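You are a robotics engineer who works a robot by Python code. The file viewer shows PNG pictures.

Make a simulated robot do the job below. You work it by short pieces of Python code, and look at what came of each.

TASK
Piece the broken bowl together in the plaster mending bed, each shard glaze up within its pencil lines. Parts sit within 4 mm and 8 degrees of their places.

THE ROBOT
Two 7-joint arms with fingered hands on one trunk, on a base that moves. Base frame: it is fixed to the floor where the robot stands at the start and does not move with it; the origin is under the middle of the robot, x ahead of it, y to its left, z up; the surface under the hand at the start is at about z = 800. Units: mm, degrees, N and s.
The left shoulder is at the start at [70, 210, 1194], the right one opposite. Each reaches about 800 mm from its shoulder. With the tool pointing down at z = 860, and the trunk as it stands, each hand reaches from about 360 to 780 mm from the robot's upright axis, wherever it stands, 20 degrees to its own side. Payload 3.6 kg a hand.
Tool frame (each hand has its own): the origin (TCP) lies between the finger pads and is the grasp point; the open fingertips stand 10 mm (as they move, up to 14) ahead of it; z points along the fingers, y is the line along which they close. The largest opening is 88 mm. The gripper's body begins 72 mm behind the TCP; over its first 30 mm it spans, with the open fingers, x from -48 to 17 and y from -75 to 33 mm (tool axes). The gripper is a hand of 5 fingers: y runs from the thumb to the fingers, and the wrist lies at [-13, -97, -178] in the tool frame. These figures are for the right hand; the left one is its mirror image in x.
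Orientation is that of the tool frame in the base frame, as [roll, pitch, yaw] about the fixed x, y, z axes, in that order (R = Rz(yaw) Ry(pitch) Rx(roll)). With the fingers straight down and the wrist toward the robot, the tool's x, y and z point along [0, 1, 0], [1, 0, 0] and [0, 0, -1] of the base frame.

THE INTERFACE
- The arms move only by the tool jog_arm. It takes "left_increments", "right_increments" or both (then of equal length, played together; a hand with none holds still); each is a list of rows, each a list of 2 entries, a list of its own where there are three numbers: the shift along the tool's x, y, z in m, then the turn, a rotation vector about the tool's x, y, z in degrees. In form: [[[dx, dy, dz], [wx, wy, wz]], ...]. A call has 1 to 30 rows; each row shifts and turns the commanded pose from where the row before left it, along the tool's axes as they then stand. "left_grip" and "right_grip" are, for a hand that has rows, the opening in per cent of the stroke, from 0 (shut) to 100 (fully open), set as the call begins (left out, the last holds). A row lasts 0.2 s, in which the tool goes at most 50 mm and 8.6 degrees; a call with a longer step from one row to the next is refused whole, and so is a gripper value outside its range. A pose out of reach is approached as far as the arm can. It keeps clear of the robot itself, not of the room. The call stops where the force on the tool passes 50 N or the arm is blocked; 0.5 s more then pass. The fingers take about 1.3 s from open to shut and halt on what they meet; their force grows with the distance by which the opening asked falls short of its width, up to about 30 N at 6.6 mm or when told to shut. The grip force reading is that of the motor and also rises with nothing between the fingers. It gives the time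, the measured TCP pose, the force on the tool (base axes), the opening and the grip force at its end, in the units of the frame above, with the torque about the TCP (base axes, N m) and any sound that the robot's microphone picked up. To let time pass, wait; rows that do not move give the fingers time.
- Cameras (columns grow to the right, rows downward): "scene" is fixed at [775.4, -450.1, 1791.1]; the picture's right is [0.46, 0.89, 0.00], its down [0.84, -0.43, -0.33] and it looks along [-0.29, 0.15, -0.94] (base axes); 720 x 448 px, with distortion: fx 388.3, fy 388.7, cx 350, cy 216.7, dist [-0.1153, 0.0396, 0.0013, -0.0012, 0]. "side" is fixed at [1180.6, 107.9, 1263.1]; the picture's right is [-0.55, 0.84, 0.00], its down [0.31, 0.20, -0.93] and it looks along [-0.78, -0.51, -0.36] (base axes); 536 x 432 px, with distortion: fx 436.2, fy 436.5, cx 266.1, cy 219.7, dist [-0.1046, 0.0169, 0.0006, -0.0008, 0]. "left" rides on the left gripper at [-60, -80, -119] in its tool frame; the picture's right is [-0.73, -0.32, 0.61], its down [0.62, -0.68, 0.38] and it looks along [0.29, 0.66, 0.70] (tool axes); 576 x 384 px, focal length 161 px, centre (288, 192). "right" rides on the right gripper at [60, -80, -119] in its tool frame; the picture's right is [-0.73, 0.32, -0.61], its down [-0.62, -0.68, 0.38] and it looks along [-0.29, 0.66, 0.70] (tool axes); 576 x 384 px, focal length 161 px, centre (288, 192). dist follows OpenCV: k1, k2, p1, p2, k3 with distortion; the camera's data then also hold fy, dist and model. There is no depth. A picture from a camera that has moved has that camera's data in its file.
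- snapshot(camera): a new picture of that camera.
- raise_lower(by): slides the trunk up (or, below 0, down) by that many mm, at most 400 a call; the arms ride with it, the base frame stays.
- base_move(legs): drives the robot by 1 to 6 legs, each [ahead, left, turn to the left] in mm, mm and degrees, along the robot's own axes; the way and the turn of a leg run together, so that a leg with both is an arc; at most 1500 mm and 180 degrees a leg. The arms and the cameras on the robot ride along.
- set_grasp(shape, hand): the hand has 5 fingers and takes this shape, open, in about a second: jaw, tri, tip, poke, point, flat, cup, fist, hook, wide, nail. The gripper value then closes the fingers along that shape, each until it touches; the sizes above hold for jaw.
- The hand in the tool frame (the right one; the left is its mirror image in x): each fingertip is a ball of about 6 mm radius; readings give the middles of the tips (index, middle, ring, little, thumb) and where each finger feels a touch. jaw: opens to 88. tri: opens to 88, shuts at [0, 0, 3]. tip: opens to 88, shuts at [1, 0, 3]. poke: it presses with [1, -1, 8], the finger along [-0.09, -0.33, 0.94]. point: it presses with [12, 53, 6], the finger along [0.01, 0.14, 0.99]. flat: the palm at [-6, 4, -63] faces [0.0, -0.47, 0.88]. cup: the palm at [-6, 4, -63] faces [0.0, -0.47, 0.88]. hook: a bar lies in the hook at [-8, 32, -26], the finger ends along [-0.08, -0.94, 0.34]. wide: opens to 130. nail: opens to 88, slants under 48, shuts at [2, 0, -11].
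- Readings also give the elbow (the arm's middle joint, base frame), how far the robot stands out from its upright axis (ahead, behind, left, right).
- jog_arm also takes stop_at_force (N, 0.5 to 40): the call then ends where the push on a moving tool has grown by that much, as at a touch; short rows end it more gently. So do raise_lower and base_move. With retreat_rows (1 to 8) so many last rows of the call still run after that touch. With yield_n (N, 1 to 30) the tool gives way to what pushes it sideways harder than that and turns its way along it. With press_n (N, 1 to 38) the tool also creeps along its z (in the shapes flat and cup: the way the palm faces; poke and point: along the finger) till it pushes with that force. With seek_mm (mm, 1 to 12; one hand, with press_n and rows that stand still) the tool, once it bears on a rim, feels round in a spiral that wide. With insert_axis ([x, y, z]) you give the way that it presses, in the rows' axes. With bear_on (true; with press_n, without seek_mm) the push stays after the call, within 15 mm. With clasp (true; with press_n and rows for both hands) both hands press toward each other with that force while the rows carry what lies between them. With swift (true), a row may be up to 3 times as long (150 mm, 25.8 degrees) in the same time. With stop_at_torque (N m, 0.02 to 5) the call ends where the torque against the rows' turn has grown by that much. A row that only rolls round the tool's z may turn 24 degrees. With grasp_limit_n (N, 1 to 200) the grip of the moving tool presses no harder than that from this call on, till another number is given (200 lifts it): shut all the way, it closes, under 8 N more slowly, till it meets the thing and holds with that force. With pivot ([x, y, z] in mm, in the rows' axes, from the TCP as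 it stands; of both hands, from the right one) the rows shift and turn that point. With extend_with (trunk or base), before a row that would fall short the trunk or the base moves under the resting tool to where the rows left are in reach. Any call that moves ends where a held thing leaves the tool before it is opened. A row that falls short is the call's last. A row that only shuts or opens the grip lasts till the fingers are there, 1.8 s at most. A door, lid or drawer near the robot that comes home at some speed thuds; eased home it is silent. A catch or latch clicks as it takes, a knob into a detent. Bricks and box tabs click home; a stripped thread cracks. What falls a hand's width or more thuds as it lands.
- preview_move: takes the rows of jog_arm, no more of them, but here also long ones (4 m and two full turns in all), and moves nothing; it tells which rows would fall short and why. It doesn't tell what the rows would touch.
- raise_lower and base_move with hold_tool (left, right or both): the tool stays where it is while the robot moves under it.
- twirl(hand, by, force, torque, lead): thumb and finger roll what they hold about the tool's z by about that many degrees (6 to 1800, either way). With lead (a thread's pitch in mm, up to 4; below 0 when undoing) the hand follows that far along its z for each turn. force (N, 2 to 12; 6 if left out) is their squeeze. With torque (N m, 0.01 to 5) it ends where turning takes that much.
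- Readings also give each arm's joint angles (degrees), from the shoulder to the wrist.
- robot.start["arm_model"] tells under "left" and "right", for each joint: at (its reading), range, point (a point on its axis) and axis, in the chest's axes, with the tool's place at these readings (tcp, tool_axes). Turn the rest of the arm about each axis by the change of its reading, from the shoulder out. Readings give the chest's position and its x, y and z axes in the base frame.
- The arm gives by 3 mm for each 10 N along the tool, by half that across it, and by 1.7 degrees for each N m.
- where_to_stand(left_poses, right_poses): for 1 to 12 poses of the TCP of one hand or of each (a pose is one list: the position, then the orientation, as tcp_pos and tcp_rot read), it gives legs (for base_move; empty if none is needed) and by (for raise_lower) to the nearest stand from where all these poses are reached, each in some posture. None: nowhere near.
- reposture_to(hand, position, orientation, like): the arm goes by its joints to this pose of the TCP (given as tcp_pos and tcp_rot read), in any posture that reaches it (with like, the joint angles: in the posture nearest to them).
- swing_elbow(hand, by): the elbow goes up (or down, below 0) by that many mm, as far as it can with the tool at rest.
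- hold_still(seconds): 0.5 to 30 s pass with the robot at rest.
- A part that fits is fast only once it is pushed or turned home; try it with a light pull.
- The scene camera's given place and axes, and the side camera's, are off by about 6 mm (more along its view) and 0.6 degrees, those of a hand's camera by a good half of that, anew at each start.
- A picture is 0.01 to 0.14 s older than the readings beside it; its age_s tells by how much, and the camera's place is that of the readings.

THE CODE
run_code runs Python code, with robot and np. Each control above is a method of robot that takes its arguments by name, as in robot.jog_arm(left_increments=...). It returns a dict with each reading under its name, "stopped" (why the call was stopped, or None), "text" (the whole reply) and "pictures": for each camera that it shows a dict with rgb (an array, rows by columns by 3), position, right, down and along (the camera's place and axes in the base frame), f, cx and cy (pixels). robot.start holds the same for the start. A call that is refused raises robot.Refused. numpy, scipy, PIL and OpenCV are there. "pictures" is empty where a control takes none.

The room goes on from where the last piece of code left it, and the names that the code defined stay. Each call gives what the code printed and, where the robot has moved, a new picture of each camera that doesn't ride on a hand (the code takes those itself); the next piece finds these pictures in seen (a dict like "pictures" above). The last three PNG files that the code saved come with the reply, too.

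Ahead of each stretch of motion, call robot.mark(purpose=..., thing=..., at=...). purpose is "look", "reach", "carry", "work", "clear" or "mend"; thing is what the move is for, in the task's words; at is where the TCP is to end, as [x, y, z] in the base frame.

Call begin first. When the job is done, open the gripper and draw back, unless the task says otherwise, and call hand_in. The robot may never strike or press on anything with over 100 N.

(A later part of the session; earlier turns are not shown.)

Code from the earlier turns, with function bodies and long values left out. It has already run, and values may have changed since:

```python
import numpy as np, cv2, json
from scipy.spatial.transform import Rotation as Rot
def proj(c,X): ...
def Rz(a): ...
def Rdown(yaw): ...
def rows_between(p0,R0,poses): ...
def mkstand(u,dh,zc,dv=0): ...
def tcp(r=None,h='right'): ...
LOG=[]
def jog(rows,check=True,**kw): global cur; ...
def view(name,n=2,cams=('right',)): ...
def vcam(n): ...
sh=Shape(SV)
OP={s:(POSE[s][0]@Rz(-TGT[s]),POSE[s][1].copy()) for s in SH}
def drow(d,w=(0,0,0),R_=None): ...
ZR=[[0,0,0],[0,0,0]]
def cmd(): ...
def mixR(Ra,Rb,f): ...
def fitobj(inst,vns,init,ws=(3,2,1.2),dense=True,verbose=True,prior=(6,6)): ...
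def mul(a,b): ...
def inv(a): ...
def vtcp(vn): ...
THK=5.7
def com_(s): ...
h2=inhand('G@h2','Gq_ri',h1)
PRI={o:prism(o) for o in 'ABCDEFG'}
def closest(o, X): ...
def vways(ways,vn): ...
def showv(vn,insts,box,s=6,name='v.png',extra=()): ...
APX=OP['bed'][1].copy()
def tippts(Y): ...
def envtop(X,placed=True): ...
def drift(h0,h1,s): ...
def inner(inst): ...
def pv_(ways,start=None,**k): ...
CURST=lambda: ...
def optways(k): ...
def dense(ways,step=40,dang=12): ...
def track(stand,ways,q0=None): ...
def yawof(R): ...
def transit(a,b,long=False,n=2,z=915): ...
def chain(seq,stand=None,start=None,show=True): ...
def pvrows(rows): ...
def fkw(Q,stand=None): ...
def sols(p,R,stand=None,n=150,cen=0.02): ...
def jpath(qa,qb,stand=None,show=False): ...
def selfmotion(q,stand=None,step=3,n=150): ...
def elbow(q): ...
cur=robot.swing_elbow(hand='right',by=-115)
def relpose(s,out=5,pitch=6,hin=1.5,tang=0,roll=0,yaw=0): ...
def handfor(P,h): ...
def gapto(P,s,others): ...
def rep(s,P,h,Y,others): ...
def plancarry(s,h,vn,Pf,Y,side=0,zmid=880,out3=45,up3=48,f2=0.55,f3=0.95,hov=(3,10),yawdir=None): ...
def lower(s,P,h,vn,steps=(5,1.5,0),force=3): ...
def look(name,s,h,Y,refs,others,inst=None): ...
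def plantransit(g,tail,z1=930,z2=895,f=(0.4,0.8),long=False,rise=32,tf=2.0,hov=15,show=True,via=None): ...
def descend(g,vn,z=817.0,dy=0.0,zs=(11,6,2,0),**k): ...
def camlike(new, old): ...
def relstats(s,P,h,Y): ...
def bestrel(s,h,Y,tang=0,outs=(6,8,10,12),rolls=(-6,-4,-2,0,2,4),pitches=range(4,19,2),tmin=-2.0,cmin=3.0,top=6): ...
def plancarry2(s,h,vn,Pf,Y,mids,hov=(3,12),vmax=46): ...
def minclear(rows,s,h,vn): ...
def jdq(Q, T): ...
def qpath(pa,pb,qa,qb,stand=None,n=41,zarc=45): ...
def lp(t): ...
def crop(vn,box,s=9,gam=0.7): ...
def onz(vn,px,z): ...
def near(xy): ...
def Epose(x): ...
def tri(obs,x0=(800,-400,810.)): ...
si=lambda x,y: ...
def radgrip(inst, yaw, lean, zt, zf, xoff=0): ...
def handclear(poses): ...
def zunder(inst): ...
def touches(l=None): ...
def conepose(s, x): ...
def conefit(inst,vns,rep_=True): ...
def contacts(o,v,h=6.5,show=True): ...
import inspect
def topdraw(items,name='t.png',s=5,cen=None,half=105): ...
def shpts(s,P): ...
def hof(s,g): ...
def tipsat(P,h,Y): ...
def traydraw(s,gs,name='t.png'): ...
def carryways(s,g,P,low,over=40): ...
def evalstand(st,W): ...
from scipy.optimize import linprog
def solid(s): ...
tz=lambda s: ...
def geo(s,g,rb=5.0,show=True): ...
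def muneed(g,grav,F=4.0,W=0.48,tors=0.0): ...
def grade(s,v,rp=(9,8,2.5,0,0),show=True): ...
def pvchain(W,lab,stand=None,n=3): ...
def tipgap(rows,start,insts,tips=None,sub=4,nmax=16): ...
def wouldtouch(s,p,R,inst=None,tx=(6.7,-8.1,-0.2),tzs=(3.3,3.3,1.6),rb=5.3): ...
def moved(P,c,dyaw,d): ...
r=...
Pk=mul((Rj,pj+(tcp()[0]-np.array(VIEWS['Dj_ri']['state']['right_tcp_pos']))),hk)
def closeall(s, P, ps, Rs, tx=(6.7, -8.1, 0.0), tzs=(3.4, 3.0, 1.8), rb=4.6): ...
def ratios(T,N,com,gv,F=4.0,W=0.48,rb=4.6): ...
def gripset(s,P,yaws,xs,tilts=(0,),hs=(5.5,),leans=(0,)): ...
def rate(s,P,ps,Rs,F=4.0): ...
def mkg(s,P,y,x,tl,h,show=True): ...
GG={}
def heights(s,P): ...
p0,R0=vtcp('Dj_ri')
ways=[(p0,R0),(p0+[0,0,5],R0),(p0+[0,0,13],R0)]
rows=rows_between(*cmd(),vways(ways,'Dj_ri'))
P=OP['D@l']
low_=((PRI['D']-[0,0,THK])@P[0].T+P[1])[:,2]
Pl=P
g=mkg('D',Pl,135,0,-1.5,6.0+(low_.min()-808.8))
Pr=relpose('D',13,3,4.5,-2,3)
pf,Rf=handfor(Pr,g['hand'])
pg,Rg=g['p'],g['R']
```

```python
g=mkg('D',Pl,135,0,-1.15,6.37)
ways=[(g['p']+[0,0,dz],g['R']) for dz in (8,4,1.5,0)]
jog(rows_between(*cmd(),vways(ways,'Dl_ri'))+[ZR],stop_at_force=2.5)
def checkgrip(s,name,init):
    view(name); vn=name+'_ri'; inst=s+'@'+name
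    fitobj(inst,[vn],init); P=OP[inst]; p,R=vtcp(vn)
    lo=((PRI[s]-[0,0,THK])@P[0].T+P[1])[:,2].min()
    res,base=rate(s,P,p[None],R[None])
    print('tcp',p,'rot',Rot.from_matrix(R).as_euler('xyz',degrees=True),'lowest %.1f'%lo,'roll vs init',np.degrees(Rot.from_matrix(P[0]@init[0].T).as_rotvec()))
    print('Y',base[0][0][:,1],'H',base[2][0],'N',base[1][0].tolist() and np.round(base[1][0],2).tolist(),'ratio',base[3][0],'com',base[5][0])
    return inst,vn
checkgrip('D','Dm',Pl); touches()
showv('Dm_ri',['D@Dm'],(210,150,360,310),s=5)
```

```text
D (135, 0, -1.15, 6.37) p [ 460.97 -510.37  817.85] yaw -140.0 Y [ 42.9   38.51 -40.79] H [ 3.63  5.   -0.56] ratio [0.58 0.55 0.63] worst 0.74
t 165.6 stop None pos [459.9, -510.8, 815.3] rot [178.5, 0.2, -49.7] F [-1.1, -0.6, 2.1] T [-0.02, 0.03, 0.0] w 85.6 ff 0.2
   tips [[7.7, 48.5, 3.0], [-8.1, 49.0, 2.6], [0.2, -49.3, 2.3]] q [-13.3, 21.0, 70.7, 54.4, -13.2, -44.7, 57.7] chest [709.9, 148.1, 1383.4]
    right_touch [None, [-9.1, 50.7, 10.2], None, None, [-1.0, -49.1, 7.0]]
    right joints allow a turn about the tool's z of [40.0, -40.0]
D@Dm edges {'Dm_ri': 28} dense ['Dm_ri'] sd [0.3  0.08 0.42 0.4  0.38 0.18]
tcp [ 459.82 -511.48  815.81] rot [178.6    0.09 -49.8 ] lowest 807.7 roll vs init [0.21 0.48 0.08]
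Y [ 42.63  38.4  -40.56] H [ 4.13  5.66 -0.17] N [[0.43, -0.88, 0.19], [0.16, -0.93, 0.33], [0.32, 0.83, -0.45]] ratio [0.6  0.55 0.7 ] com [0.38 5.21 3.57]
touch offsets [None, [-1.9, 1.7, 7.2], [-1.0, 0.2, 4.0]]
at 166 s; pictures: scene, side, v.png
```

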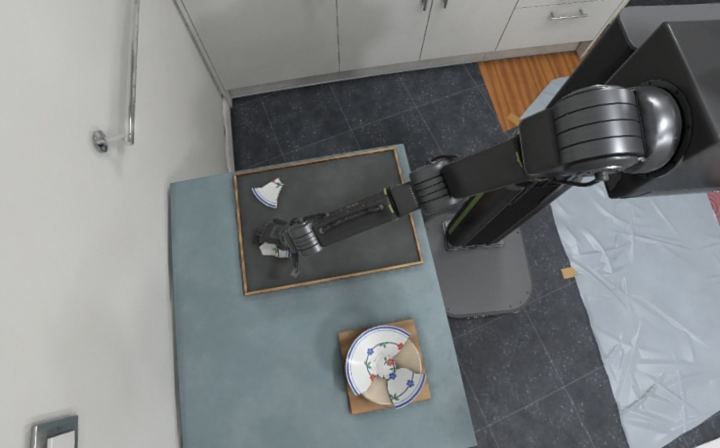

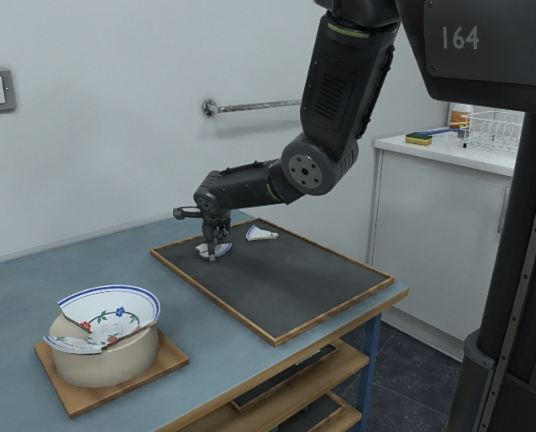

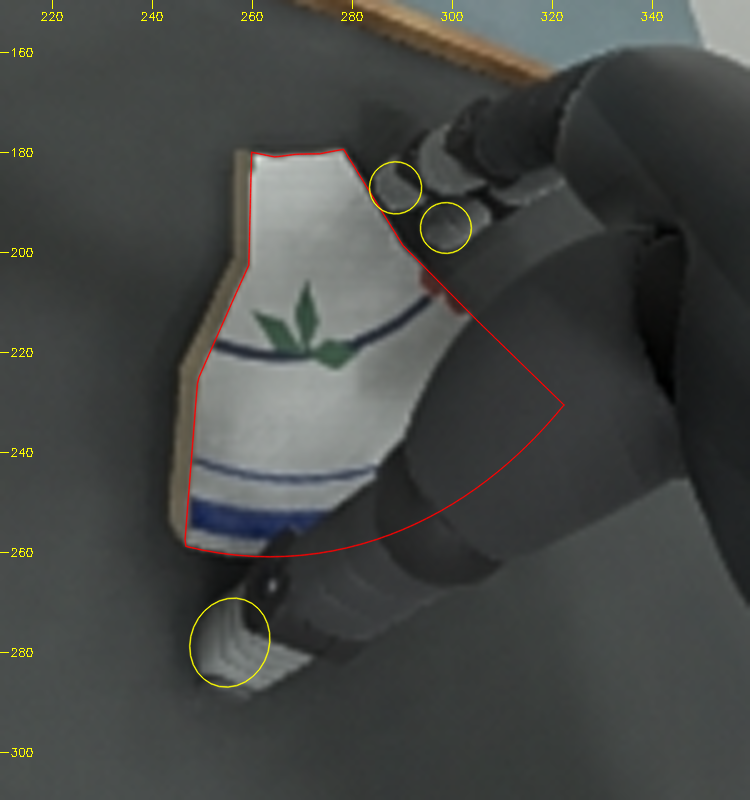

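```python
jog([[[0,0,-0.0013],[0.3,0,0]],ZR,ZR],right_grip=0,grasp_limit_n=4); touches()
checkgrip('D','Dn',OP['D@Dm'])
showv('Dn_ri',['D@Dn'],(210,150,360,310),s=5)
```

```text
t 166.7 stop None pos [459.9, -510.8, 816.2] rot [179.2, 0.0, -49.8] F [-0.4, -0.7, 0.8] T [-0.04, 0.01, 0.02] w 72.1 ff 0.0
   tips [[7.5, 42.0, 4.0], [-8.3, 35.2, 3.4], [0.3, -48.3, 2.7]] q [-13.5, 21.3, 70.9, 54.5, -11.9, -45.1, 56.7] chest [709.8, 147.8, 1383.3]
    left_mean force [-0.07, 0.3, -0.3]
    right_mean force [-0.04, 0.04, 0.25]
    right_touch [None, [-9.5, 33.8, 8.0], None, None, None]
    right joints allow a turn about the tool's z of [40.0, -40.0]
touch offsets [None, [-2.3, -1.4, 5.0], None]
D@Dn edges {'Dn_ri': 32} dense ['Dn_ri'] sd [0.29 0.08 0.43 0.42 0.36 0.18]
tcp [ 459.54 -511.45  817.81] rot [179.24  -0.07 -49.81] lowest 809.5 roll vs init [ 0.61 -0.34  0.8 ]
Y [ 38.61  34.94 -44.01] H [ 3.57  5.29 -0.64] N [[0.42, -0.89, 0.19], [0.14, -0.93, 0.33], [0.37, 0.85, -0.36]] ratio [0.58 0.52 0.63] com [1.05 1.96 4.03]
at 167 s; pictures: scene, side, v.png
```

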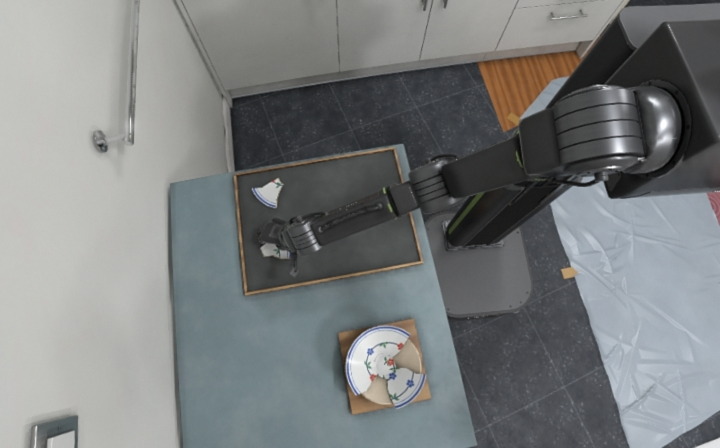

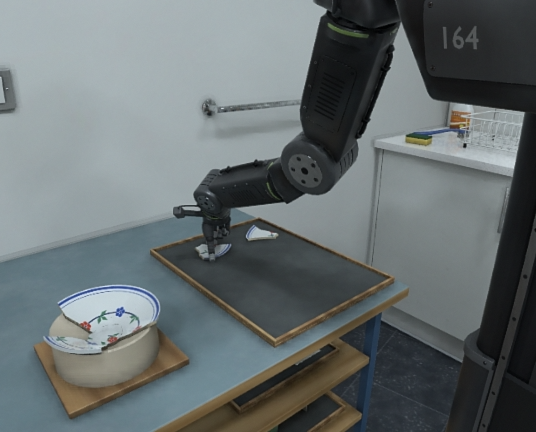

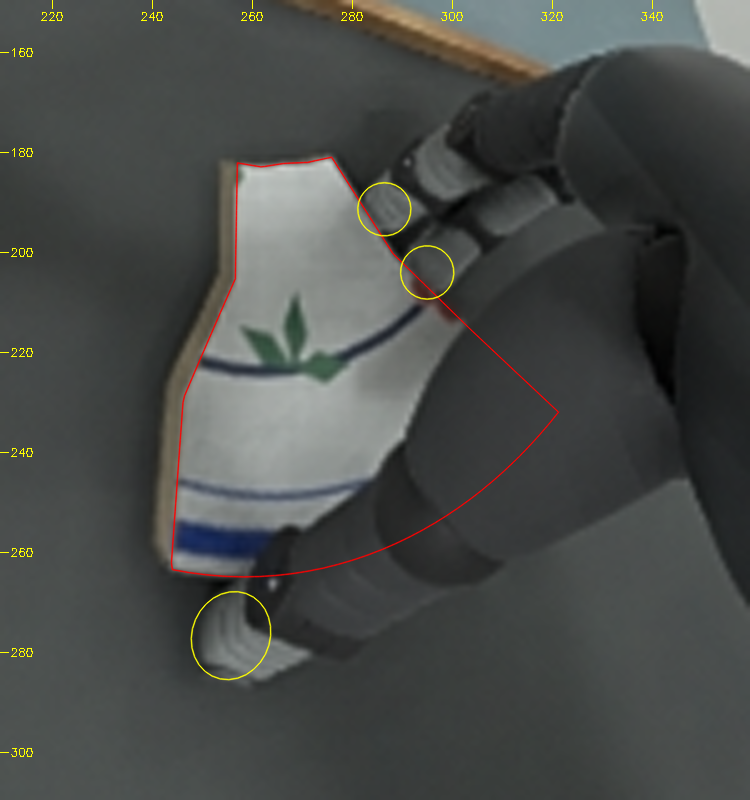

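```python
jog([ZR]*3,right_grip=0,grasp_limit_n=4); touches()
checkgrip('D','Do',OP['D@Dn'])
showv('Do_ri',['D@Do'],(210,150,360,310),s=5)
```

```text
t 168.1 stop None pos [459.9, -510.7, 816.4] rot [179.2, 0.0, -49.8] F [-0.4, -0.2, 0.1] T [0.0, 0.04, 0.02] w 67.2 ff 3.4
   tips [[7.2, 37.7, 3.8], [-7.9, 30.3, 3.1], [0.8, -45.6, 2.5]] q [-13.5, 21.3, 70.9, 54.5, -11.8, -45.1, 56.7] chest [709.8, 148.0, 1383.4]
    left_mean force [-0.24, -0.08, 0.22]
    right_mean force [0.08, 0.02, 0.76]
    right_touch [None, [-7.9, 26.8, 5.6], None, None, [2.5, -39.9, 3.9]]
    right joints allow a turn about the tool's z of [40.0, -40.0]
touch offsets [None, [-0.7, -3.5, 2.6], [2.5, 5.7, 0.9]]
D@Do edges {'Do_ri': 34} dense ['Do_ri'] sd [0.23 0.06 0.35 0.38 0.36 0.15]
tcp [ 459.67 -511.34  817.99] rot [179.26  -0.07 -49.81] lowest 809.5 roll vs init [-0.15 -0.26 -5.03]
Y [ 36.77  31.32 -44.17] H [ 3.35  4.97 -1.81] N [[0.49, -0.85, 0.19], [0.23, -0.92, 0.33], [0.43, 0.89, -0.12]] ratio [0.69 0.51 0.51] com [ 3.17 -0.85  4.14]
at 168 s; pictures: scene, side, v.png
```

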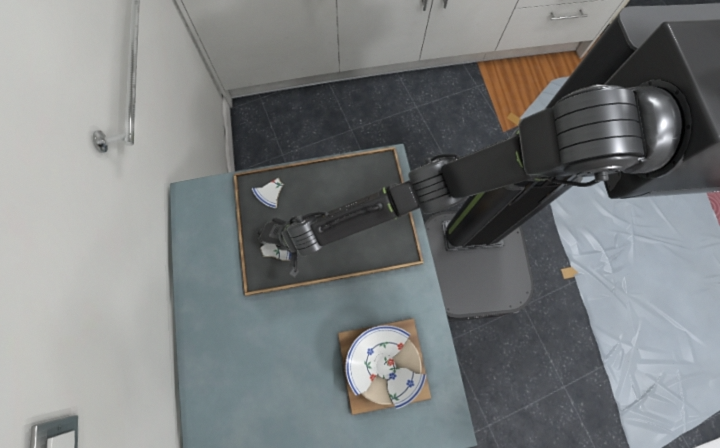

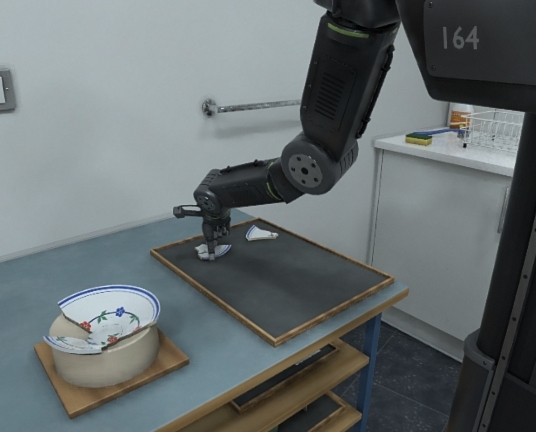

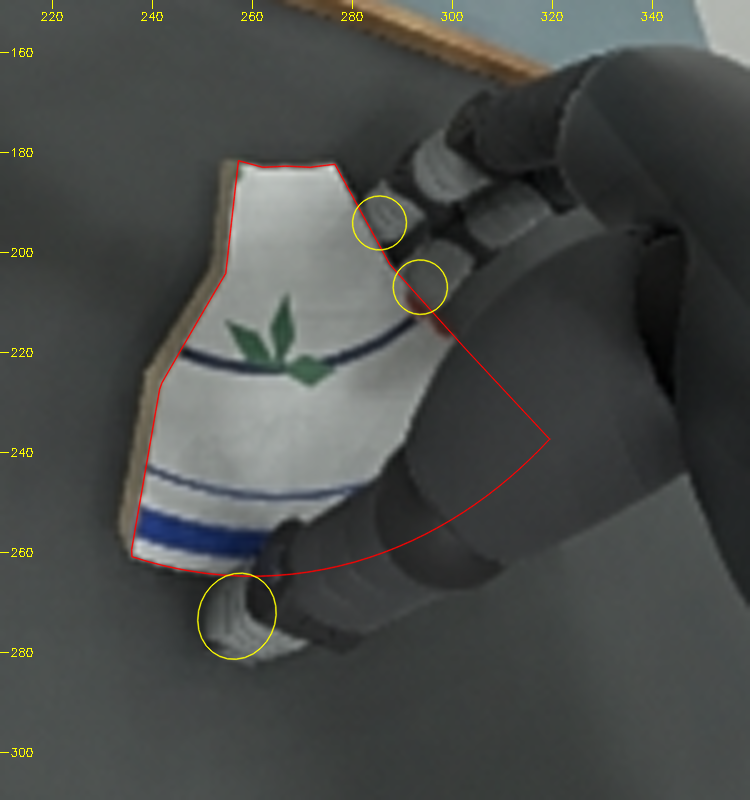

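```python
h0=mul(inv(vtcp('Do_ri')[::-1]),OP['D@Do'])
robot.mark(purpose='carry',thing='shard D',at=[863.,-337.,888.])
jog([ZR,drow([0,0,2]),drow([0,0,3]),drow([0,0,4]),ZR],right_grip=0,grasp_limit_n=4); touches()
view('Dp'); p_,R_=vtcp('Dp_ri')
fitobj('D@Dp',['Dp_ri'],mul((R_,p_),h0)); h1=mul(inv((R_,p_)),OP['D@Dp']); drift(h0,h1,'D')
showv('Dp_ri',['D@Dp'],(210,150,360,310),s=5)
```

```text
t 169.2 stop None pos [460.4, -509.8, 825.0] rot [179.2, 0.0, -49.8] F [-0.3, -0.4, -0.3] T [-0.01, 0.0, -0.01] w 66.6 ff 3.9
   tips [[7.2, 37.7, 3.8], [-7.9, 30.0, 3.9], [0.8, -45.6, 2.5]] q [-14.1, 20.5, 71.2, 57.5, -11.1, -47.1, 55.9] chest [709.8, 147.9, 1383.3]
    right_touch [None, [-7.5, 25.2, 4.2], None, None, [2.3, -40.5, 3.5]]
    right joints allow a turn about the tool's z of [50.0, -40.0]
touch offsets [None, [-0.3, -4.8, 1.2], [2.3, 5.1, 0.5]]
D@Dp edges {'Dp_ri': 34} dense ['Dp_ri'] sd [0.27 0.06 0.42 0.42 0.37 0.16]
drift [-0.44 -0.12  1.38] [  1.54 -10.6    0.29]
at 169 s; pictures: scene, side, v.png
```

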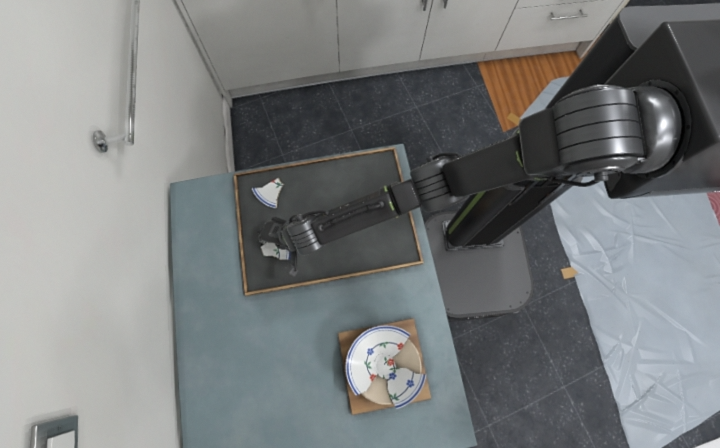

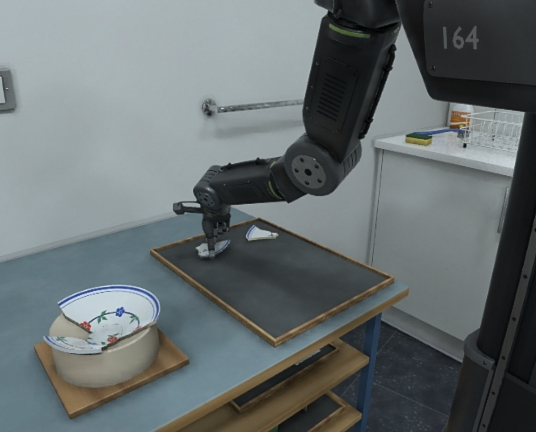

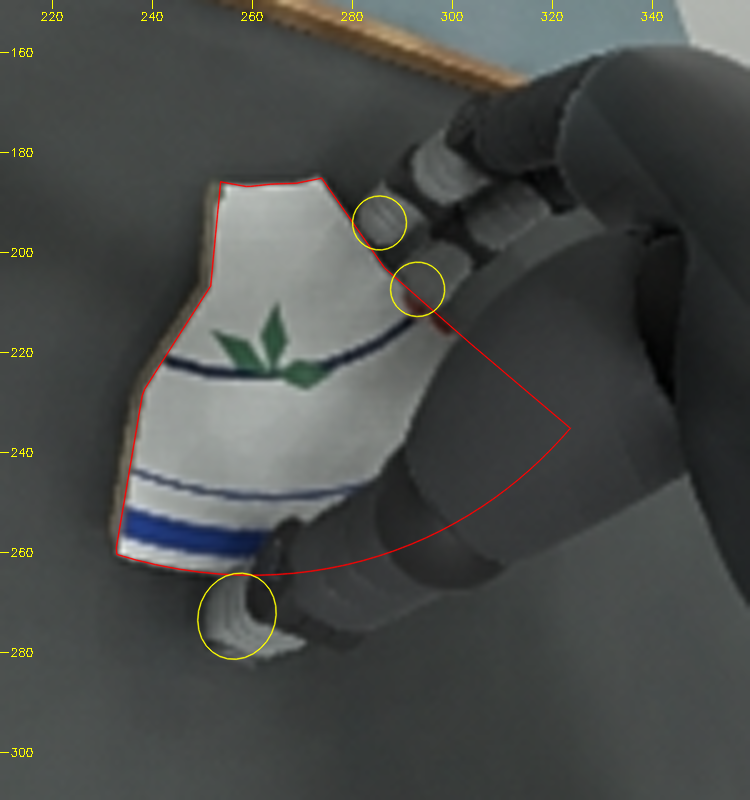

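```python
def lowpt(s,P): 
    X=(PRI[s]-[0,0,THK])@P[0].T+P[1]; i=X[:,2].argmin(); return X[i]
print(lowpt('D',OP['D@Dp']), p_, lowpt('D',OP['D@Do']))
T=np.array(cur['right_fingertips'])[[0,1,4]]
def tipsvs(s,h):
    T=np.array(cur['right_fingertips'])[[0,1,4]]
    Xo=(T-h[1])@h[0]; Q,d,H=closest(s,Xo)[:3]; N=((Q-Xo)@h[0].T)/d[:,None]
    print('d',d,'H',H,'N',N.round(2).tolist(),'com',h[0]@com_(s)+h[1]); return T,N,d
tipsvs('D',h1); tipsvs('D',h0)
r=robot.hold_still(seconds=1.0); cur=r; print(r['right_fingertips'],r['right_touch'],r['right_contact_force'],r['right_finger_force'])
view('Dq'); p_,R_=vtcp('Dq_ri')
fitobj('D@Dq',['Dq_ri'],mul((R_,p_),h1)); h2=mul(inv((R_,p_)),OP['D@Dq']); drift(h1,h2,'D')
```

```text
[ 459.72 -557.51  809.66] [ 461.05 -510.57  825.4 ] [ 466.63 -483.08  809.46]
d [5.62 3.17 5.76] H [ 0.19  5.18 -1.32] N [[0.46, -0.85, 0.25], [0.17, -0.93, 0.34], [0.43, 0.88, -0.19]] com [ 2.74 -0.97  5.52]
d [5.07 3.05 5.68] H [ 3.9   5.47 -1.48] N [[0.49, -0.85, 0.19], [0.23, -0.92, 0.33], [0.4, 0.88, -0.26]] com [ 3.17 -0.85  4.14]
Traceback (most recent call last):
  File "code206", line 10, in <module>
    r=robot.hold_still(seconds=1.0); cur=r; print(r['right_fingertips'],r['right_touch'],r['right_contact_force'],r['right_finger_force'])
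                                                                        ~^^^^^^^^^^^^^^^
KeyError: 'right_touch'
at 170 s; pictures: scene, side
```

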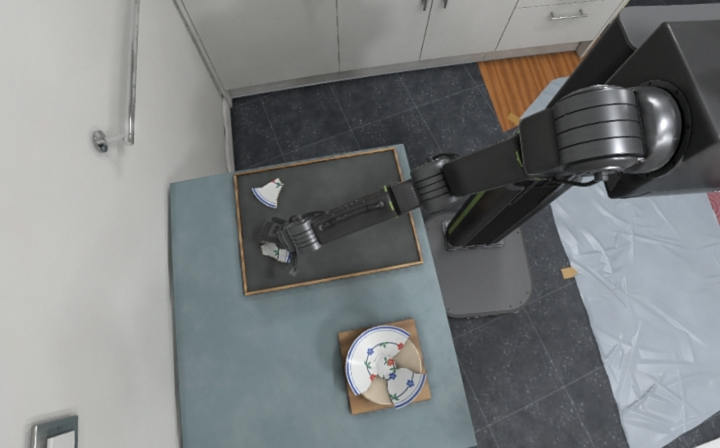

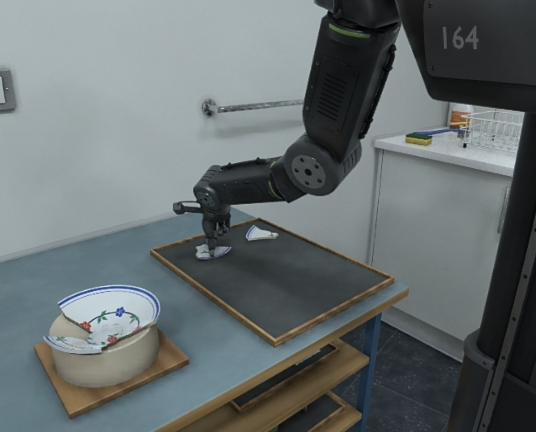

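```python
LOG.append(cur) if isinstance(LOG[-1],dict) else None
print(cur['text'][-1100:])
view('Dq',cams=('right','side','scene')); p_,R_=vtcp('Dq_ri')
showv('Dq_ri',['D@Do'],(200,140,370,320),s=4)
```

```text
, 0.7]
left_mean force: [-0.01, 0.04, -0.03]
left_wrist_torque: [0.03, -0.01, -0.01]
left_gripper_width: 87.9
left_finger_force: 0.0
left_shape: jaw
left_fingertips: [[-4.7, 49.3, 2.2], [9.7, 50.0, 3.3], [22.6, 49.7, 0.4], [36.3, 47.9, -15.6], [0.1, -49.6, 2.1]]
left_joint angles: [116.2, 6.6, -97.2, 85.5, 79.8, -80.8, 80.4]
left_elbow: [1115.7, 212.6, 1514.4]
right_tcp_pos: [460.4, -510.0, 825.3]
right_tcp_rot: [179.2, 0.0, -49.8]
right_contact_force: [-0.4, -0.4, 0.3]
right_mean force: [-0.22, 0.27, -0.3]
right_wrist_torque: [0.0, -0.01, 0.02]
right_gripper_width: 45.1
right_finger_force: 0.2
right_shape: tri
right_fingertips: [[7.2, 30.1, 3.8], [-6.9, 17.1, 3.3], [-21.1, -6.5, -46.1], [-30.1, -7.3, -52.0], [-0.1, -34.5, 2.6]]
right_joint angles: [-14.1, 20.5, 71.2, 57.6, -11.0, -47.2, 55.9]
right_elbow: [586.0, -172.1, 1113.7]
trunk travel left (down, up): [-918.0, 22.0]
robot x, y, heading: [710.6, 149.4, -22.8]
stands out: [603.0, 267.0, 275.0, 755.0]
chest position: [709.8, 147.8, 1383.3]
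chest axes: [[0.9202, -0.3913, -0.0016], [0.3913, 0.9202, 0.0017], [0.0008, -0.0022, 1.0]]
at 171 s; pictures: v.png
```

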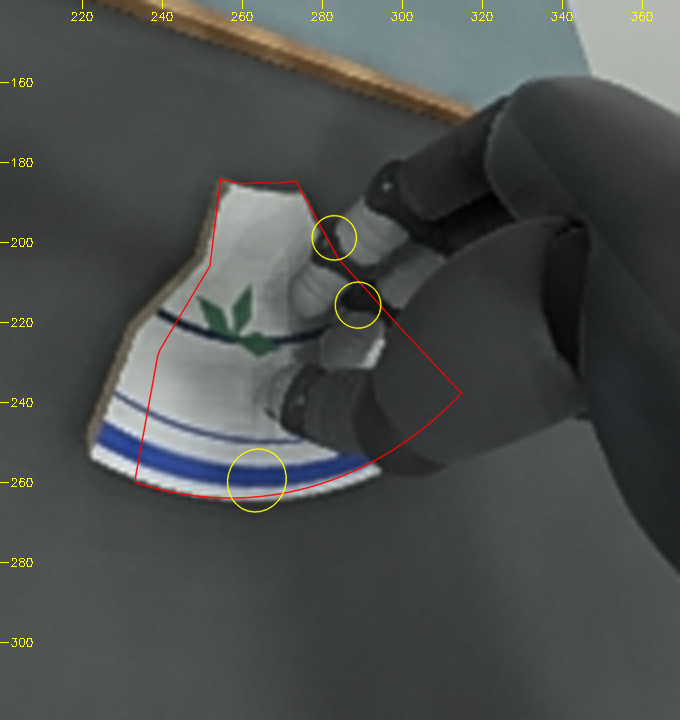

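```python
c0=OP['D@Do'][0]@com_('D')+OP['D@Do'][1]
for dyaw,d in ((-8,(3,-4,0)),(-12,(4,-5,0)),(-10,(2,-6,0))):
    fitobj('D@q',['Dq_ri'],moved(OP['D@Do'],c0,dyaw,d),ws=(6,4,3,2,1.2),verbose=False)
    P=OP['D@q']; print(P[0]@com_('D')+P[1],np.degrees(Rot.from_matrix(P[0]@OP['D@Do'][0].T).as_rotvec()),lowpt('D',P))
showv('Dq_ri',['D@q'],(200,140,370,320),s=4)
```

```text
[ 445.22 -516.27  779.97] [  7.95  13.84 -14.7 ] [ 493.7  -515.36  771.37]
[ 445.85 -516.14  781.03] [  8.82  13.16 -14.69] [ 437.25 -562.71  772.29]
[ 446.04 -516.14  781.27] [  8.65  12.74 -14.68] [ 437.5  -562.75  772.66]
at 171 s; pictures: v.png
```

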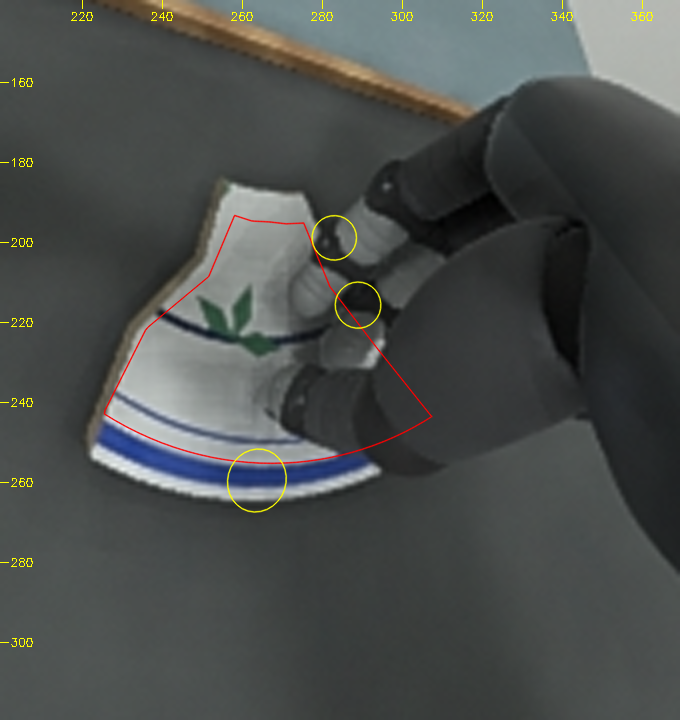

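```python
from scipy.optimize import least_squares
def corners(s):
    P=PRI[s]; d1=P-np.roll(P,6,0); d2=np.roll(P,-6,0)-P
    a=np.degrees(np.arccos(np.clip((d1*d2).sum(1)/np.linalg.norm(d1,axis=1)/np.linalg.norm(d2,axis=1),-1,1)))
    idx=[i for i in range(len(P)) if a[i]>40 and a[i]>=max(a[(i+k)%len(P)] for k in range(-8,9))]
    return idx
ic=corners('D'); q=proj(vcam('Do_ri'),shpts('D',OP['D@Do'])[ic]); print(ic,q)
want={(236,261):(222,253),(257,182):(254,184),(277,182):(275,188)}
I=[ic[int(np.argmin(np.linalg.norm(q-np.array(k),axis=1)))] for k in want]; Tg=np.array(list(want.values()),float)
cq=vcam('Dq_ri'); base_=OP['D@l']; cb=base_[0]@com_('D')+base_[1]
f=lambda x:(proj(cq,shpts('D',moved(base_,cb,x[0],(x[1],x[2],0)))[I])-Tg).ravel()
r=least_squares(f,[0,0,0]); print(r.x,r.fun)
P0=moved(base_,cb,r.x[0],(r.x[1],r.x[2],0))
fitobj('D@q',['Dq_ri'],P0); P=OP['D@q']; print(P[0]@com_('D')+P[1],np.degrees(Rot.from_matrix(P[0]@P0[0].T).as_rotvec()),lowpt('D',P))
showv('Dq_ri',['D@q'],(200,140,370,320),s=4)
```

```text
[259, 636, 896, 992] [[235.6  260.76]
 [319.43 237.33]
 [276.5  182.36]
 [257.19 181.64]]
[-12.18  10.69   0.28] [-0.75  1.05  1.72 -0.65  0.02 -1.38]
D@q edges {'Dq_ri': 51} dense ['Dq_ri'] sd [0.14 0.03 0.23 0.3  0.3  0.11]
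[ 466.82 -512.83  812.69] [-0.26 -0.96 -1.39] [ 473.3  -482.97  807.94]
at 171 s; pictures: v.png
```

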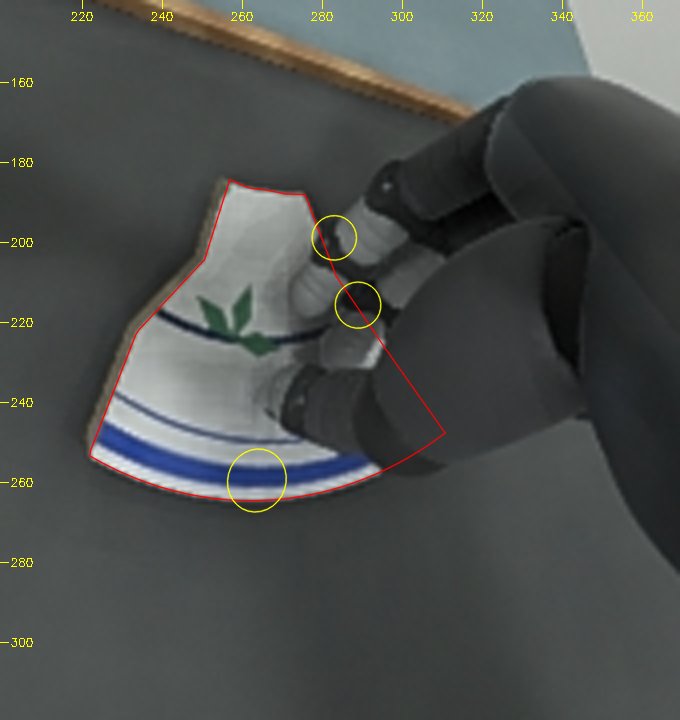

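```python
Pq=(OP['D@q'][0],OP['D@q'][1]+[0,0,808.8-lowpt('D',OP['D@q'])[2]])
def muLP(T,N,com,gv,F=4.0,W=0.48,share=0.2,rb=4.6):
    C=T+rb*N
    def feas(mu):
        cols=[];own=[]
        for i in range(3):
            n=N[i]; a=np.cross(n,[0.3,0.1,1]);a/=np.linalg.norm(a);b=np.cross(n,a)
            t=np.linspace(0,2*np.pi,12,endpoint=False)[:,None]; f=n+mu*(np.cos(t)*a+np.sin(t)*b)
            cols.append(np.c_[f,np.cross(C[i]-com,f)]); own+= [i]*12
        A=np.vstack(cols).T; own=np.array(own)
        return linprog(np.zeros(36),A_eq=np.vstack([A,(own==2)*A[1]]),b_eq=np.r_[-W*gv,0,0,0,F],A_ub=np.vstack([(own==0)*A[1],(own==1)*A[1]]),b_ub=[-share*F]*2,bounds=(0,None)).status==0
    lo,hi=0,1.28
    if not feas(hi): return 9
    for _ in range(6):
        m=(lo+hi)/2
        if feas(m): hi=m
        else: lo=m
    return hi
def forkscan(s,P,yaws,xs,leans,tilts=(0,),hs=(5.3,),top=8,cut=0.55):
    V_,ps,Rs,c,oy=gripset(s,P,yaws,xs,tilts=tilts,hs=hs,leans=leans)
    T,N,d,H,B=closeall(s,P,ps,Rs); com=np.einsum('nj,nji->ni',c-ps,Rs); out=[]
    for i in range(len(V_)):
        if np.abs(d[i]-4.6).max()>0.3 or T[i,:2,1].max()-T[i,2,1]>93: continue
        if not (N[i,0,0]<-0.2 and N[i,1,0]>0.2): continue
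        m=muLP(T[i],N[i],com[i],-Rs[i][2]); out.append((m,i))
    out.sort()
    for m,i in out[:top]: print(V_[i],'mu %.2f'%m,'Y',T[i,:,1].round(1),'H',H[i].round(1),'N',N[i].round(2).tolist(),'comx %.1f'%com[i,0])
    return oy
for ln in (0,10,20,-10,-20):
    print('lean',ln); forkscan('D',Pq,range(-75,-50,3),np.arange(-5,5.1,1),(ln,),tilts=(0,-1.5,1.5),top=3)
print('left corner')
for ln in (0,10,-10,-20,20):
    print('lean',ln); oy=forkscan('D',Pq,range(36,70,3),np.arange(-5,5.1,1),(ln,),tilts=(0,-1.5,1.5),top=3)
print(oy)
```

```text
lean 0
[-75.    2.   -1.5   5.3   0. ] mu 0.48 Y [ 53.1  44.8 -37.1] H [5.8 7.4 6.4] N [[-0.21, -0.93, -0.31], [0.55, -0.81, -0.22], [0.33, 0.92, 0.2]] comx -2.0
[-75.    3.   -1.5   5.3   0. ] mu 0.48 Y [ 52.8  45.5 -37.4] H [5.3 7.4 6.5] N [[-0.38, -0.84, -0.38], [0.55, -0.81, -0.22], [0.33, 0.93, 0.19]] comx -3.0
[-63.   -3.    1.5   5.3   0. ] mu 0.48 Y [ 50.5  46.7 -32.8] H [4.4 8.2 1.3] N [[-0.46, -0.77, -0.45], [0.66, -0.65, -0.37], [0.13, 0.94, 0.31]] comx 3.0
lean 10
[-66.   -5.    1.5   5.3  10. ] mu 0.50 Y [ 53.9  43.8 -32.3] H [3.9 8.3 0.1] N [[-0.27, -0.86, -0.44], [0.68, -0.67, -0.31], [0.12, 0.93, 0.33]] comx 3.8
[-63.   -5.    1.5   5.3  10. ] mu 0.50 Y [ 52.5  45.4 -32.2] H [2.8 8.4 0. ] N [[-0.34, -0.79, -0.51], [0.71, -0.63, -0.33], [0.07, 0.94, 0.32]] comx 3.8
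[-66.   -4.    1.5   5.3  10. ] mu 0.52 Y [ 53.4  44.7 -32.4] H [3.5 8.3 0.2] N [[-0.38, -0.77, -0.52], [0.68, -0.66, -0.32], [0.12, 0.93, 0.33]] comx 2.8
lean 20
[-57.   -4.    0.    5.3  20. ] mu 0.46 Y [ 50.2  51.9 -32.7] H [-2.   7.9  0.7] N [[-0.51, -0.82, -0.25], [0.7, -0.66, -0.26], [-0.08, 0.94, 0.32]] comx 1.4
[-57.   -3.    0.    5.3  20. ] mu 0.46 Y [ 49.6  52.5 -32.8] H [-2.3  7.3  0.7] N [[-0.55, -0.81, -0.2], [0.51, -0.79, -0.33], [-0.08, 0.94, 0.32]] comx 0.6
[-60.   -3.    0.    5.3  20. ] mu 0.48 Y [ 51.2  50.5 -32.8] H [-1.5  8.4  0.9] N [[-0.46, -0.82, -0.34], [0.78, -0.58, -0.23], [-0.03, 0.94, 0.34]] comx 0.6
lean -10
[-63.   -1.    1.5   5.3 -10. ] mu 0.46 Y [ 49.8  48.6 -32.7] H [4.  6.1 0.1] N [[-0.53, -0.76, -0.36], [0.73, -0.68, 0.04], [0.19, 0.94, 0.28]] comx 2.0
[-60.   -3.    0.    5.3 -10. ] mu 0.46 Y [ 49.5  48.9 -33.1] H [3.6 6.  2.2] N [[-0.49, -0.78, -0.39], [0.77, -0.64, 0.04], [0.14, 0.94, 0.31]] comx 3.8
[-60.   -2.    1.5   5.3 -10. ] mu 0.46 Y [ 49.1  49.9 -32.4] H [ 3.5  6.2 -0.1] N [[-0.52, -0.76, -0.38], [0.77, -0.64, 0.02], [0.14, 0.94, 0.31]] comx 3.0
lean -20
[-60.    1.    0.    5.3 -20. ] mu 0.44 Y [ 47.7  52.4 -33. ] H [2.6 3.1 1.2] N [[-0.59, -0.75, -0.3], [0.77, -0.63, -0.04], [0.19, 0.94, 0.28]] comx 1.2
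[-57.   -3.    0.    5.3 -20. ] mu 0.44 Y [ 48.6  50.6 -32.8] H [3.  3.1 0.8] N [[-0.55, -0.78, -0.31], [0.8, -0.59, -0.05], [0.15, 0.94, 0.3]] comx 4.7
[-57.   -2.    0.    5.3 -20. ] mu 0.44 Y [ 48.2  51.8 -32.8] H [2.7 3.1 0.8] N [[-0.55, -0.78, -0.31], [0.8, -0.59, -0.05], [0.15, 0.94, 0.3]] comx 3.8
left corner
lean 0
[60.   4.  -1.5  5.3  0. ] mu 0.40 Y [ 55.4  50.8 -34.6] H [5.9 0.2 6.8] N [[-0.47, -0.87, -0.12], [0.43, -0.75, -0.51], [-0.21, 0.96, 0.19]] comx -4.0
[60.   3.  -1.5  5.3  0. ] mu 0.46 Y [ 55.8  50.1 -34.9] H [ 5.4 -0.   6.9] N [[-0.29, -0.94, -0.19], [0.46, -0.73, -0.51], [-0.2, 0.96, 0.17]] comx -3.0
[60.   5.  -1.5  5.3  0. ] mu 0.54 Y [ 54.6  51.3 -34.4] H [6.6 0.5 6.7] N [[-0.69, -0.71, -0.12], [0.42, -0.75, -0.51], [-0.21, 0.95, 0.22]] comx -5.0
lean 10
[60.   2.  -1.5  5.3 10. ] mu 0.42 Y [ 56.3  49.  -34.9] H [3.6 1.  6.7] N [[-0.26, -0.94, -0.23], [0.53, -0.73, -0.43], [-0.24, 0.95, 0.18]] comx -2.6
[60.   3.  -1.5  5.3 10. ] mu 0.44 Y [ 55.9  49.6 -34.7] H [4.2 1.2 6.6] N [[-0.43, -0.89, -0.16], [0.53, -0.73, -0.43], [-0.25, 0.95, 0.21]] comx -3.6
[60.   4.  -1.5  5.3 10. ] mu 0.46 Y [ 55.3  50.2 -34.5] H [4.8 1.5 6.4] N [[-0.6, -0.8, -0.07], [0.53, -0.73, -0.43], [-0.25, 0.94, 0.23]] comx -4.5
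lean -10
[ 63.    1.   -1.5   5.3 -10. ] mu 0.36 Y [ 55.9  50.9 -35.7] H [ 6.3 -1.7  7. ] N [[-0.35, -0.91, -0.22], [0.57, -0.78, -0.26], [-0.23, 0.96, 0.19]] comx -0.3
[ 63.    2.   -1.5   5.3 -10. ] mu 0.38 Y [ 55.4  51.7 -35.5] H [ 6.9 -1.4  6.9] N [[-0.56, -0.81, -0.18], [0.54, -0.78, -0.32], [-0.22, 0.95, 0.22]] comx -1.3
[ 66.   -1.   -1.5   5.3 -10. ] mu 0.42 Y [ 55.8  51.1 -36.8] H [ 6.8 -1.5  7.4] N [[-0.51, -0.84, -0.19], [0.59, -0.75, -0.31], [-0.28, 0.96, 0.08]] comx 1.7
lean -20
[ 69.   -2.   -1.5   5.3 -20. ] mu 0.48 Y [ 54.9  52.4 -38. ] H [ 7.8 -3.1  6.9] N [[-0.78, -0.63, -0.01], [0.74, -0.67, -0.07], [-0.28, 0.92, 0.29]] comx 3.5
[ 69.   -1.   -1.5   5.3 -20. ] mu 0.52 Y [ 53.6  53.3 -37.6] H [ 8.1 -2.8  6.7] N [[-0.83, -0.56, 0.02], [0.71, -0.69, -0.13], [-0.27, 0.91, 0.31]] comx 2.6
[ 66.   -1.   -1.5   5.3 -20. ] mu 0.54 Y [ 56.1  50.9 -36.8] H [ 6.5 -3.5  6.5] N [[-0.41, -0.9, -0.14], [0.76, -0.65, 0.05], [-0.21, 0.91, 0.36]] comx 2.6
lean 20
[66.  -2.  -1.5  5.3 20. ] mu 0.52 Y [ 55.6  49.6 -36.5] H [2.9 1.5 6.3] N [[-0.77, -0.64, -0.04], [0.66, -0.68, -0.3], [-0.39, 0.9, 0.19]] comx 0.0
[69.  -2.  -1.5  5.3 20. ] mu 0.52 Y [ 51.4  51.1 -37.2] H [3.1 2.4 6.6] N [[-0.86, -0.51, 0.04], [0.67, -0.68, -0.29], [-0.41, 0.9, 0.12]] comx 0.0
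[69.  -3.  -1.5  5.3 20. ] mu 0.54 Y [ 52.9  50.4 -37.6] H [3.3 2.1 6.6] N [[-0.86, -0.51, 0.04], [0.67, -0.68, -0.29], [-0.4, 0.91, 0.09]] comx 0.9
71.398936937332
at 171 s; pictures: none, as the robot has not moved
```

```python
def mkg(s,P,y,x,tl,h,ln=0,show=True):
    V1,p1,R1,c,oy=gripset(s,P,[y],[x],tilts=(tl,),hs=(h,),leans=(ln,))
    T,N,d,H,B=closeall(s,P,p1,R1); mid=(T[0,:2,1].mean()+T[0,2,1])/2
    p=p1[0]+mid*R1[0][:,1]
    T,N,d,H,B=closeall(s,P,p[None],R1)
    g=dict(p=p,R=R1[0],Y=T[0,:,1],hand=mul(inv((R1[0],p)),P),N=N[0],H=H[0],T=T[0])
    g['com_t']=g['hand'][0]@com_(s)+g['hand'][1]
    g['mu']=muLP(T[0],N[0],g['com_t'],-R1[0][2])
    if show: print(s,(y,x,tl,h,ln),'p',p,'yaw %.1f'%yawof(R1[0]),'Y',g['Y'],'H',g['H'],'N',N[0].round(2).tolist(),'mu',g['mu'],'ball h',(B[0,:,2]-808.8).round(1))
    return g
for ln in (-25,-30): print(ln); forkscan('D',Pq,range(-69,-50,3),np.arange(-5,5.1,1),(ln,),tilts=(0,-1.5,1.5),top=4)
gF=mkg('D',Pq,-60,1,0,5.3,-20)
bestrel('D',gF['hand'],gF['Y'],outs=(6,8,10,12),rolls=(-4,-2,0,2,4,6,8),pitches=range(2,17,2),top=6)
def carryways(s,g,P,low,over=40,zl=838):
    pf,Rf=handfor(P,g['hand']); Rg=g['R']; pg=g['p']; dy=(yawof(Rf)-yawof(Rg)+180)%360-180
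    return [(pg+[0,0,40],Rg),(pg,Rg),(np.r_[pg[:2],zl],Rg),(np.r_[low,zl],Rz(0.7*dy)@Rg),
       (np.r_[np.array(low)*0.8+0.2*pf[:2],915],mixR(Rg,Rf,0.6)),(pf+[0,0,over],Rf),(pf,Rf)]
W=carryways('D',gF,relpose('D',9,6,2.5,0,4),(670,-420))
print(W[-1][0],W[-1][1][:,2],yawof(W[-1][1]))
for zc in (1400,1340,1280,1220,1160,1100):
    row=[]
    for u in (-20,40,100,160,220,272,330):
        r=evalstand(mkstand(u,84,zc),W); row.append('  . ' if r is None else '%4.0f'%r[0])
    print(zc,' '.join(row))
```

```text
-25
[-57.   -1.    0.    5.3 -25. ] mu 0.42 Y [ 47.9  52.7 -32.7] H [2.6 1.7 0.3] N [[-0.57, -0.78, -0.26], [0.8, -0.59, -0.12], [0.17, 0.94, 0.29]] comx 3.6
[-63.    4.    0.    5.3 -25. ] mu 0.44 Y [ 47.6  52.3 -33.4] H [2.7 1.7 0.9] N [[-0.64, -0.73, -0.23], [0.74, -0.67, -0.09], [0.26, 0.93, 0.24]] comx -0.6
[-63.    5.    0.    5.3 -25. ] mu 0.44 Y [ 46.9  53.2 -33.6] H [2.4 1.7 1. ] N [[-0.67, -0.7, -0.23], [0.74, -0.67, -0.09], [0.26, 0.93, 0.24]] comx -1.4
[-60.    1.    0.    5.3 -25. ] mu 0.44 Y [ 48.1  52.  -32.8] H [2.8 1.7 0.6] N [[-0.61, -0.75, -0.25], [0.77, -0.63, -0.11], [0.22, 0.94, 0.26]] comx 1.9
-30
[-63.    5.    0.    5.3 -30. ] mu 0.42 Y [ 47.4  52.7 -33.4] H [2.7 0.4 0.4] N [[-0.66, -0.73, -0.17], [0.73, -0.67, -0.16], [0.28, 0.93, 0.22]] comx -0.3
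[-60.    2.    0.    5.3 -30. ] mu 0.42 Y [ 47.9  52.6 -32.7] H [2.7 0.4 0.1] N [[-0.63, -0.75, -0.19], [0.76, -0.63, -0.17], [0.24, 0.94, 0.24]] comx 1.9
[-60.    3.    0.    5.3 -30. ] mu 0.42 Y [ 47.3  53.6 -32.8] H [2.4 0.3 0.2] N [[-0.66, -0.73, -0.19], [0.73, -0.66, -0.18], [0.24, 0.94, 0.24]] comx 1.2
[-63.    4.    0.    5.3 -30. ] mu 0.44 Y [ 48.   51.8 -33.2] H [2.9 0.4 0.4] N [[-0.66, -0.73, -0.17], [0.73, -0.67, -0.16], [0.28, 0.93, 0.22]] comx 0.4
D (-60, 1, 0, 5.3, -20) p [ 474.99 -510.22  819.59] yaw 11.4 Y [ 39.22  43.87 -41.55] H [2.62 3.13 1.2 ] N [[-0.59, -0.75, -0.3], [0.77, -0.63, -0.04], [0.19, 0.94, 0.28]] mu 0.44 ball h [ 5.3 10.7  9.1]
out,pitch,hin,roll (6, 4, 2.5, 6) tips -1.9 low 1.3 hi 4.7 com [ 4.04 -0.34  8.72] drop 6.3
out,pitch,hin,roll (8, 4, 2.5, 6) tips -1.7 low 1.4 hi 4.8 com [ 6.04 -0.34  9.93] drop 6.3
out,pitch,hin,roll (10, 4, 2.5, 6) tips -1.5 low 1.5 hi 4.9 com [ 8.04 -0.34 11.15] drop 6.3
out,pitch,hin,roll (12, 4, 2.5, 6) tips -1.3 low 1.6 hi 4.9 com [10.04 -0.34 12.36] drop 6.3
out,pitch,hin,roll (10, 6, 2.5, 4) tips -1.8 low 2.0 hi 4.4 com [ 7.   -0.22 12.39] drop 8.1
out,pitch,hin,roll (8, 6, 2.5, 6) tips -0.7 low 1.4 hi 4.9 com [ 5.   -0.34 11.17] drop 8.1
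[ 863.67 -343.25  887.35] [ 0.14  0.34 -0.93] 18.298514818746202
1400   .    .    .    .    .    .    . 
1340   .    .    .    .    .    .    . 
1280   .    20   19   17   11   .    . 
1220   .    20   22   11    7    9   . 
1160   12   19   23   22   16   12    6
1100   10   18   22   23   18   13    6
at 171 s; pictures: none, as the robot has not moved
```

```python
Pa=(OP['A'][0],OP['A'][1]+[0,0,808.8-lowpt('A',OP['A'])[2]])
for ln in (0,-10,-20,10):
    print('A -60 lean',ln); forkscan('A',Pa,range(-72,-45,3),np.arange(-5,5.1,1),(ln,),tilts=(0,-1.5,1.5),top=2)
for ln in (0,10,20,-10):
    print('A +60 lean',ln); oy=forkscan('A',Pa,range(48,75,3),np.arange(-5,5.1,1),(ln,),tilts=(0,-1.5,1.5),top=2)
print(oy)
```

```text
A -60 lean 0
[-57.   -2.    0.    5.3   0. ] mu 0.42 Y [ 46.8  52.5 -29.4] H [1.7 6.2 1.5] N [[-0.45, -0.76, -0.47], [0.39, -0.89, -0.22], [-0.05, 0.96, 0.29]] comx 2.0
[-57.   -3.    0.    5.3   0. ] mu 0.46 Y [ 47.4  51.9 -29.5] H [2.  6.8 1.4] N [[-0.45, -0.76, -0.47], [0.61, -0.76, -0.22], [-0.05, 0.96, 0.29]] comx 3.0
A -60 lean -10
[-57.   -3.    0.    5.3 -10. ] mu 0.42 Y [ 47.8  51.5 -29.1] H [2.1 4.9 0. ] N [[-0.49, -0.78, -0.39], [0.78, -0.62, 0.05], [0.01, 0.96, 0.29]] comx 4.0
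[-57.   -2.    0.    5.3 -10. ] mu 0.42 Y [ 47.2  52.5 -29.1] H [1.9 4.2 0.1] N [[-0.52, -0.76, -0.39], [0.61, -0.79, -0.05], [0.01, 0.96, 0.29]] comx 3.0
A -60 lean -20
[-63.    3.   -1.5   5.3 -20. ] mu 0.42 Y [ 46.9  52.1 -29.4] H [2.  2.4 1.6] N [[-0.66, -0.7, -0.28], [0.85, -0.52, -0.01], [0.15, 0.95, 0.28]] comx -0.6
[-63.    4.   -1.5   5.3 -20. ] mu 0.42 Y [ 46.2  53.2 -29.5] H [1.7 1.6 1.7] N [[-0.66, -0.7, -0.28], [0.68, -0.72, -0.09], [0.15, 0.95, 0.28]] comx -1.5
A -60 lean 10
[-57.   -3.    0.    5.3  10. ] mu 0.42 Y [ 48.4  52.2 -29.2] H [-0.4  6.8  0.2] N [[-0.39, -0.79, -0.47], [0.5, -0.83, -0.23], [-0.09, 0.96, 0.27]] comx 1.9
[-57.   -2.    0.    5.3  10. ] mu 0.42 Y [ 47.8  52.6 -29.1] H [-0.7  6.2  0.3] N [[-0.44, -0.79, -0.43], [0.29, -0.92, -0.26], [-0.09, 0.96, 0.27]] comx 0.9
A +60 lean 0
[57.   3.   0.   5.3  0. ] mu 0.42 Y [ 52.5  47.1 -31.9] H [5.9 0.7 1.5] N [[-0.36, -0.92, -0.18], [0.45, -0.75, -0.48], [0.3, 0.94, 0.17]] comx -3.0
[57.   2.  -1.5  5.3  0. ] mu 0.42 Y [ 52.9  46.9 -31.9] H [ 4.5 -0.3  3. ] N [[-0.25, -0.94, -0.22], [0.48, -0.76, -0.44], [0.3, 0.94, 0.19]] comx -2.0
A +60 lean 10
[60.   0.   0.   5.3 10. ] mu 0.40 Y [ 53.   46.6 -30.4] H [4.2 1.2 0.4] N [[-0.51, -0.86, -0.09], [0.57, -0.73, -0.39], [0.21, 0.96, 0.21]] comx -1.0
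[57.   1.   0.   5.3 10. ] mu 0.42 Y [ 53.4  46.  -31.2] H [3.2 0.8 0.4] N [[-0.23, -0.95, -0.23], [0.53, -0.75, -0.39], [0.26, 0.94, 0.21]] comx -2.0
A +60 lean 20
[72.   1.  -1.5  5.3 20. ] mu 0.28 Y [ 34.6  53.1 -29.6] H [0.7 4.8 1.2] N [[-0.87, -0.49, 0.05], [0.3, -0.92, -0.23], [-0.02, 0.98, 0.2]] comx -2.9
[69.   3.  -1.5  5.3 20. ] mu 0.30 Y [ 34.   53.1 -30. ] H [0.7 4.4 1.1] N [[-0.89, -0.45, 0.05], [0.43, -0.87, -0.26], [0.03, 0.98, 0.21]] comx -4.7
A +60 lean -10
[ 63.   -2.    0.    5.3 -10. ] mu 0.32 Y [ 53.2  47.1 -29.5] H [ 5.9 -1.9  0.4] N [[-0.26, -0.96, -0.14], [0.65, -0.73, -0.2], [0.22, 0.97, 0.13]] comx 3.0
[ 63.   -1.    0.    5.3 -10. ] mu 0.32 Y [ 52.9  48.  -29.7] H [ 6.4 -1.6  0.3] N [[-0.47, -0.88, -0.1], [0.6, -0.76, -0.24], [0.22, 0.97, 0.13]] comx 2.0
-66.27563124974289
at 171 s; pictures: none, as the robot has not moved
```

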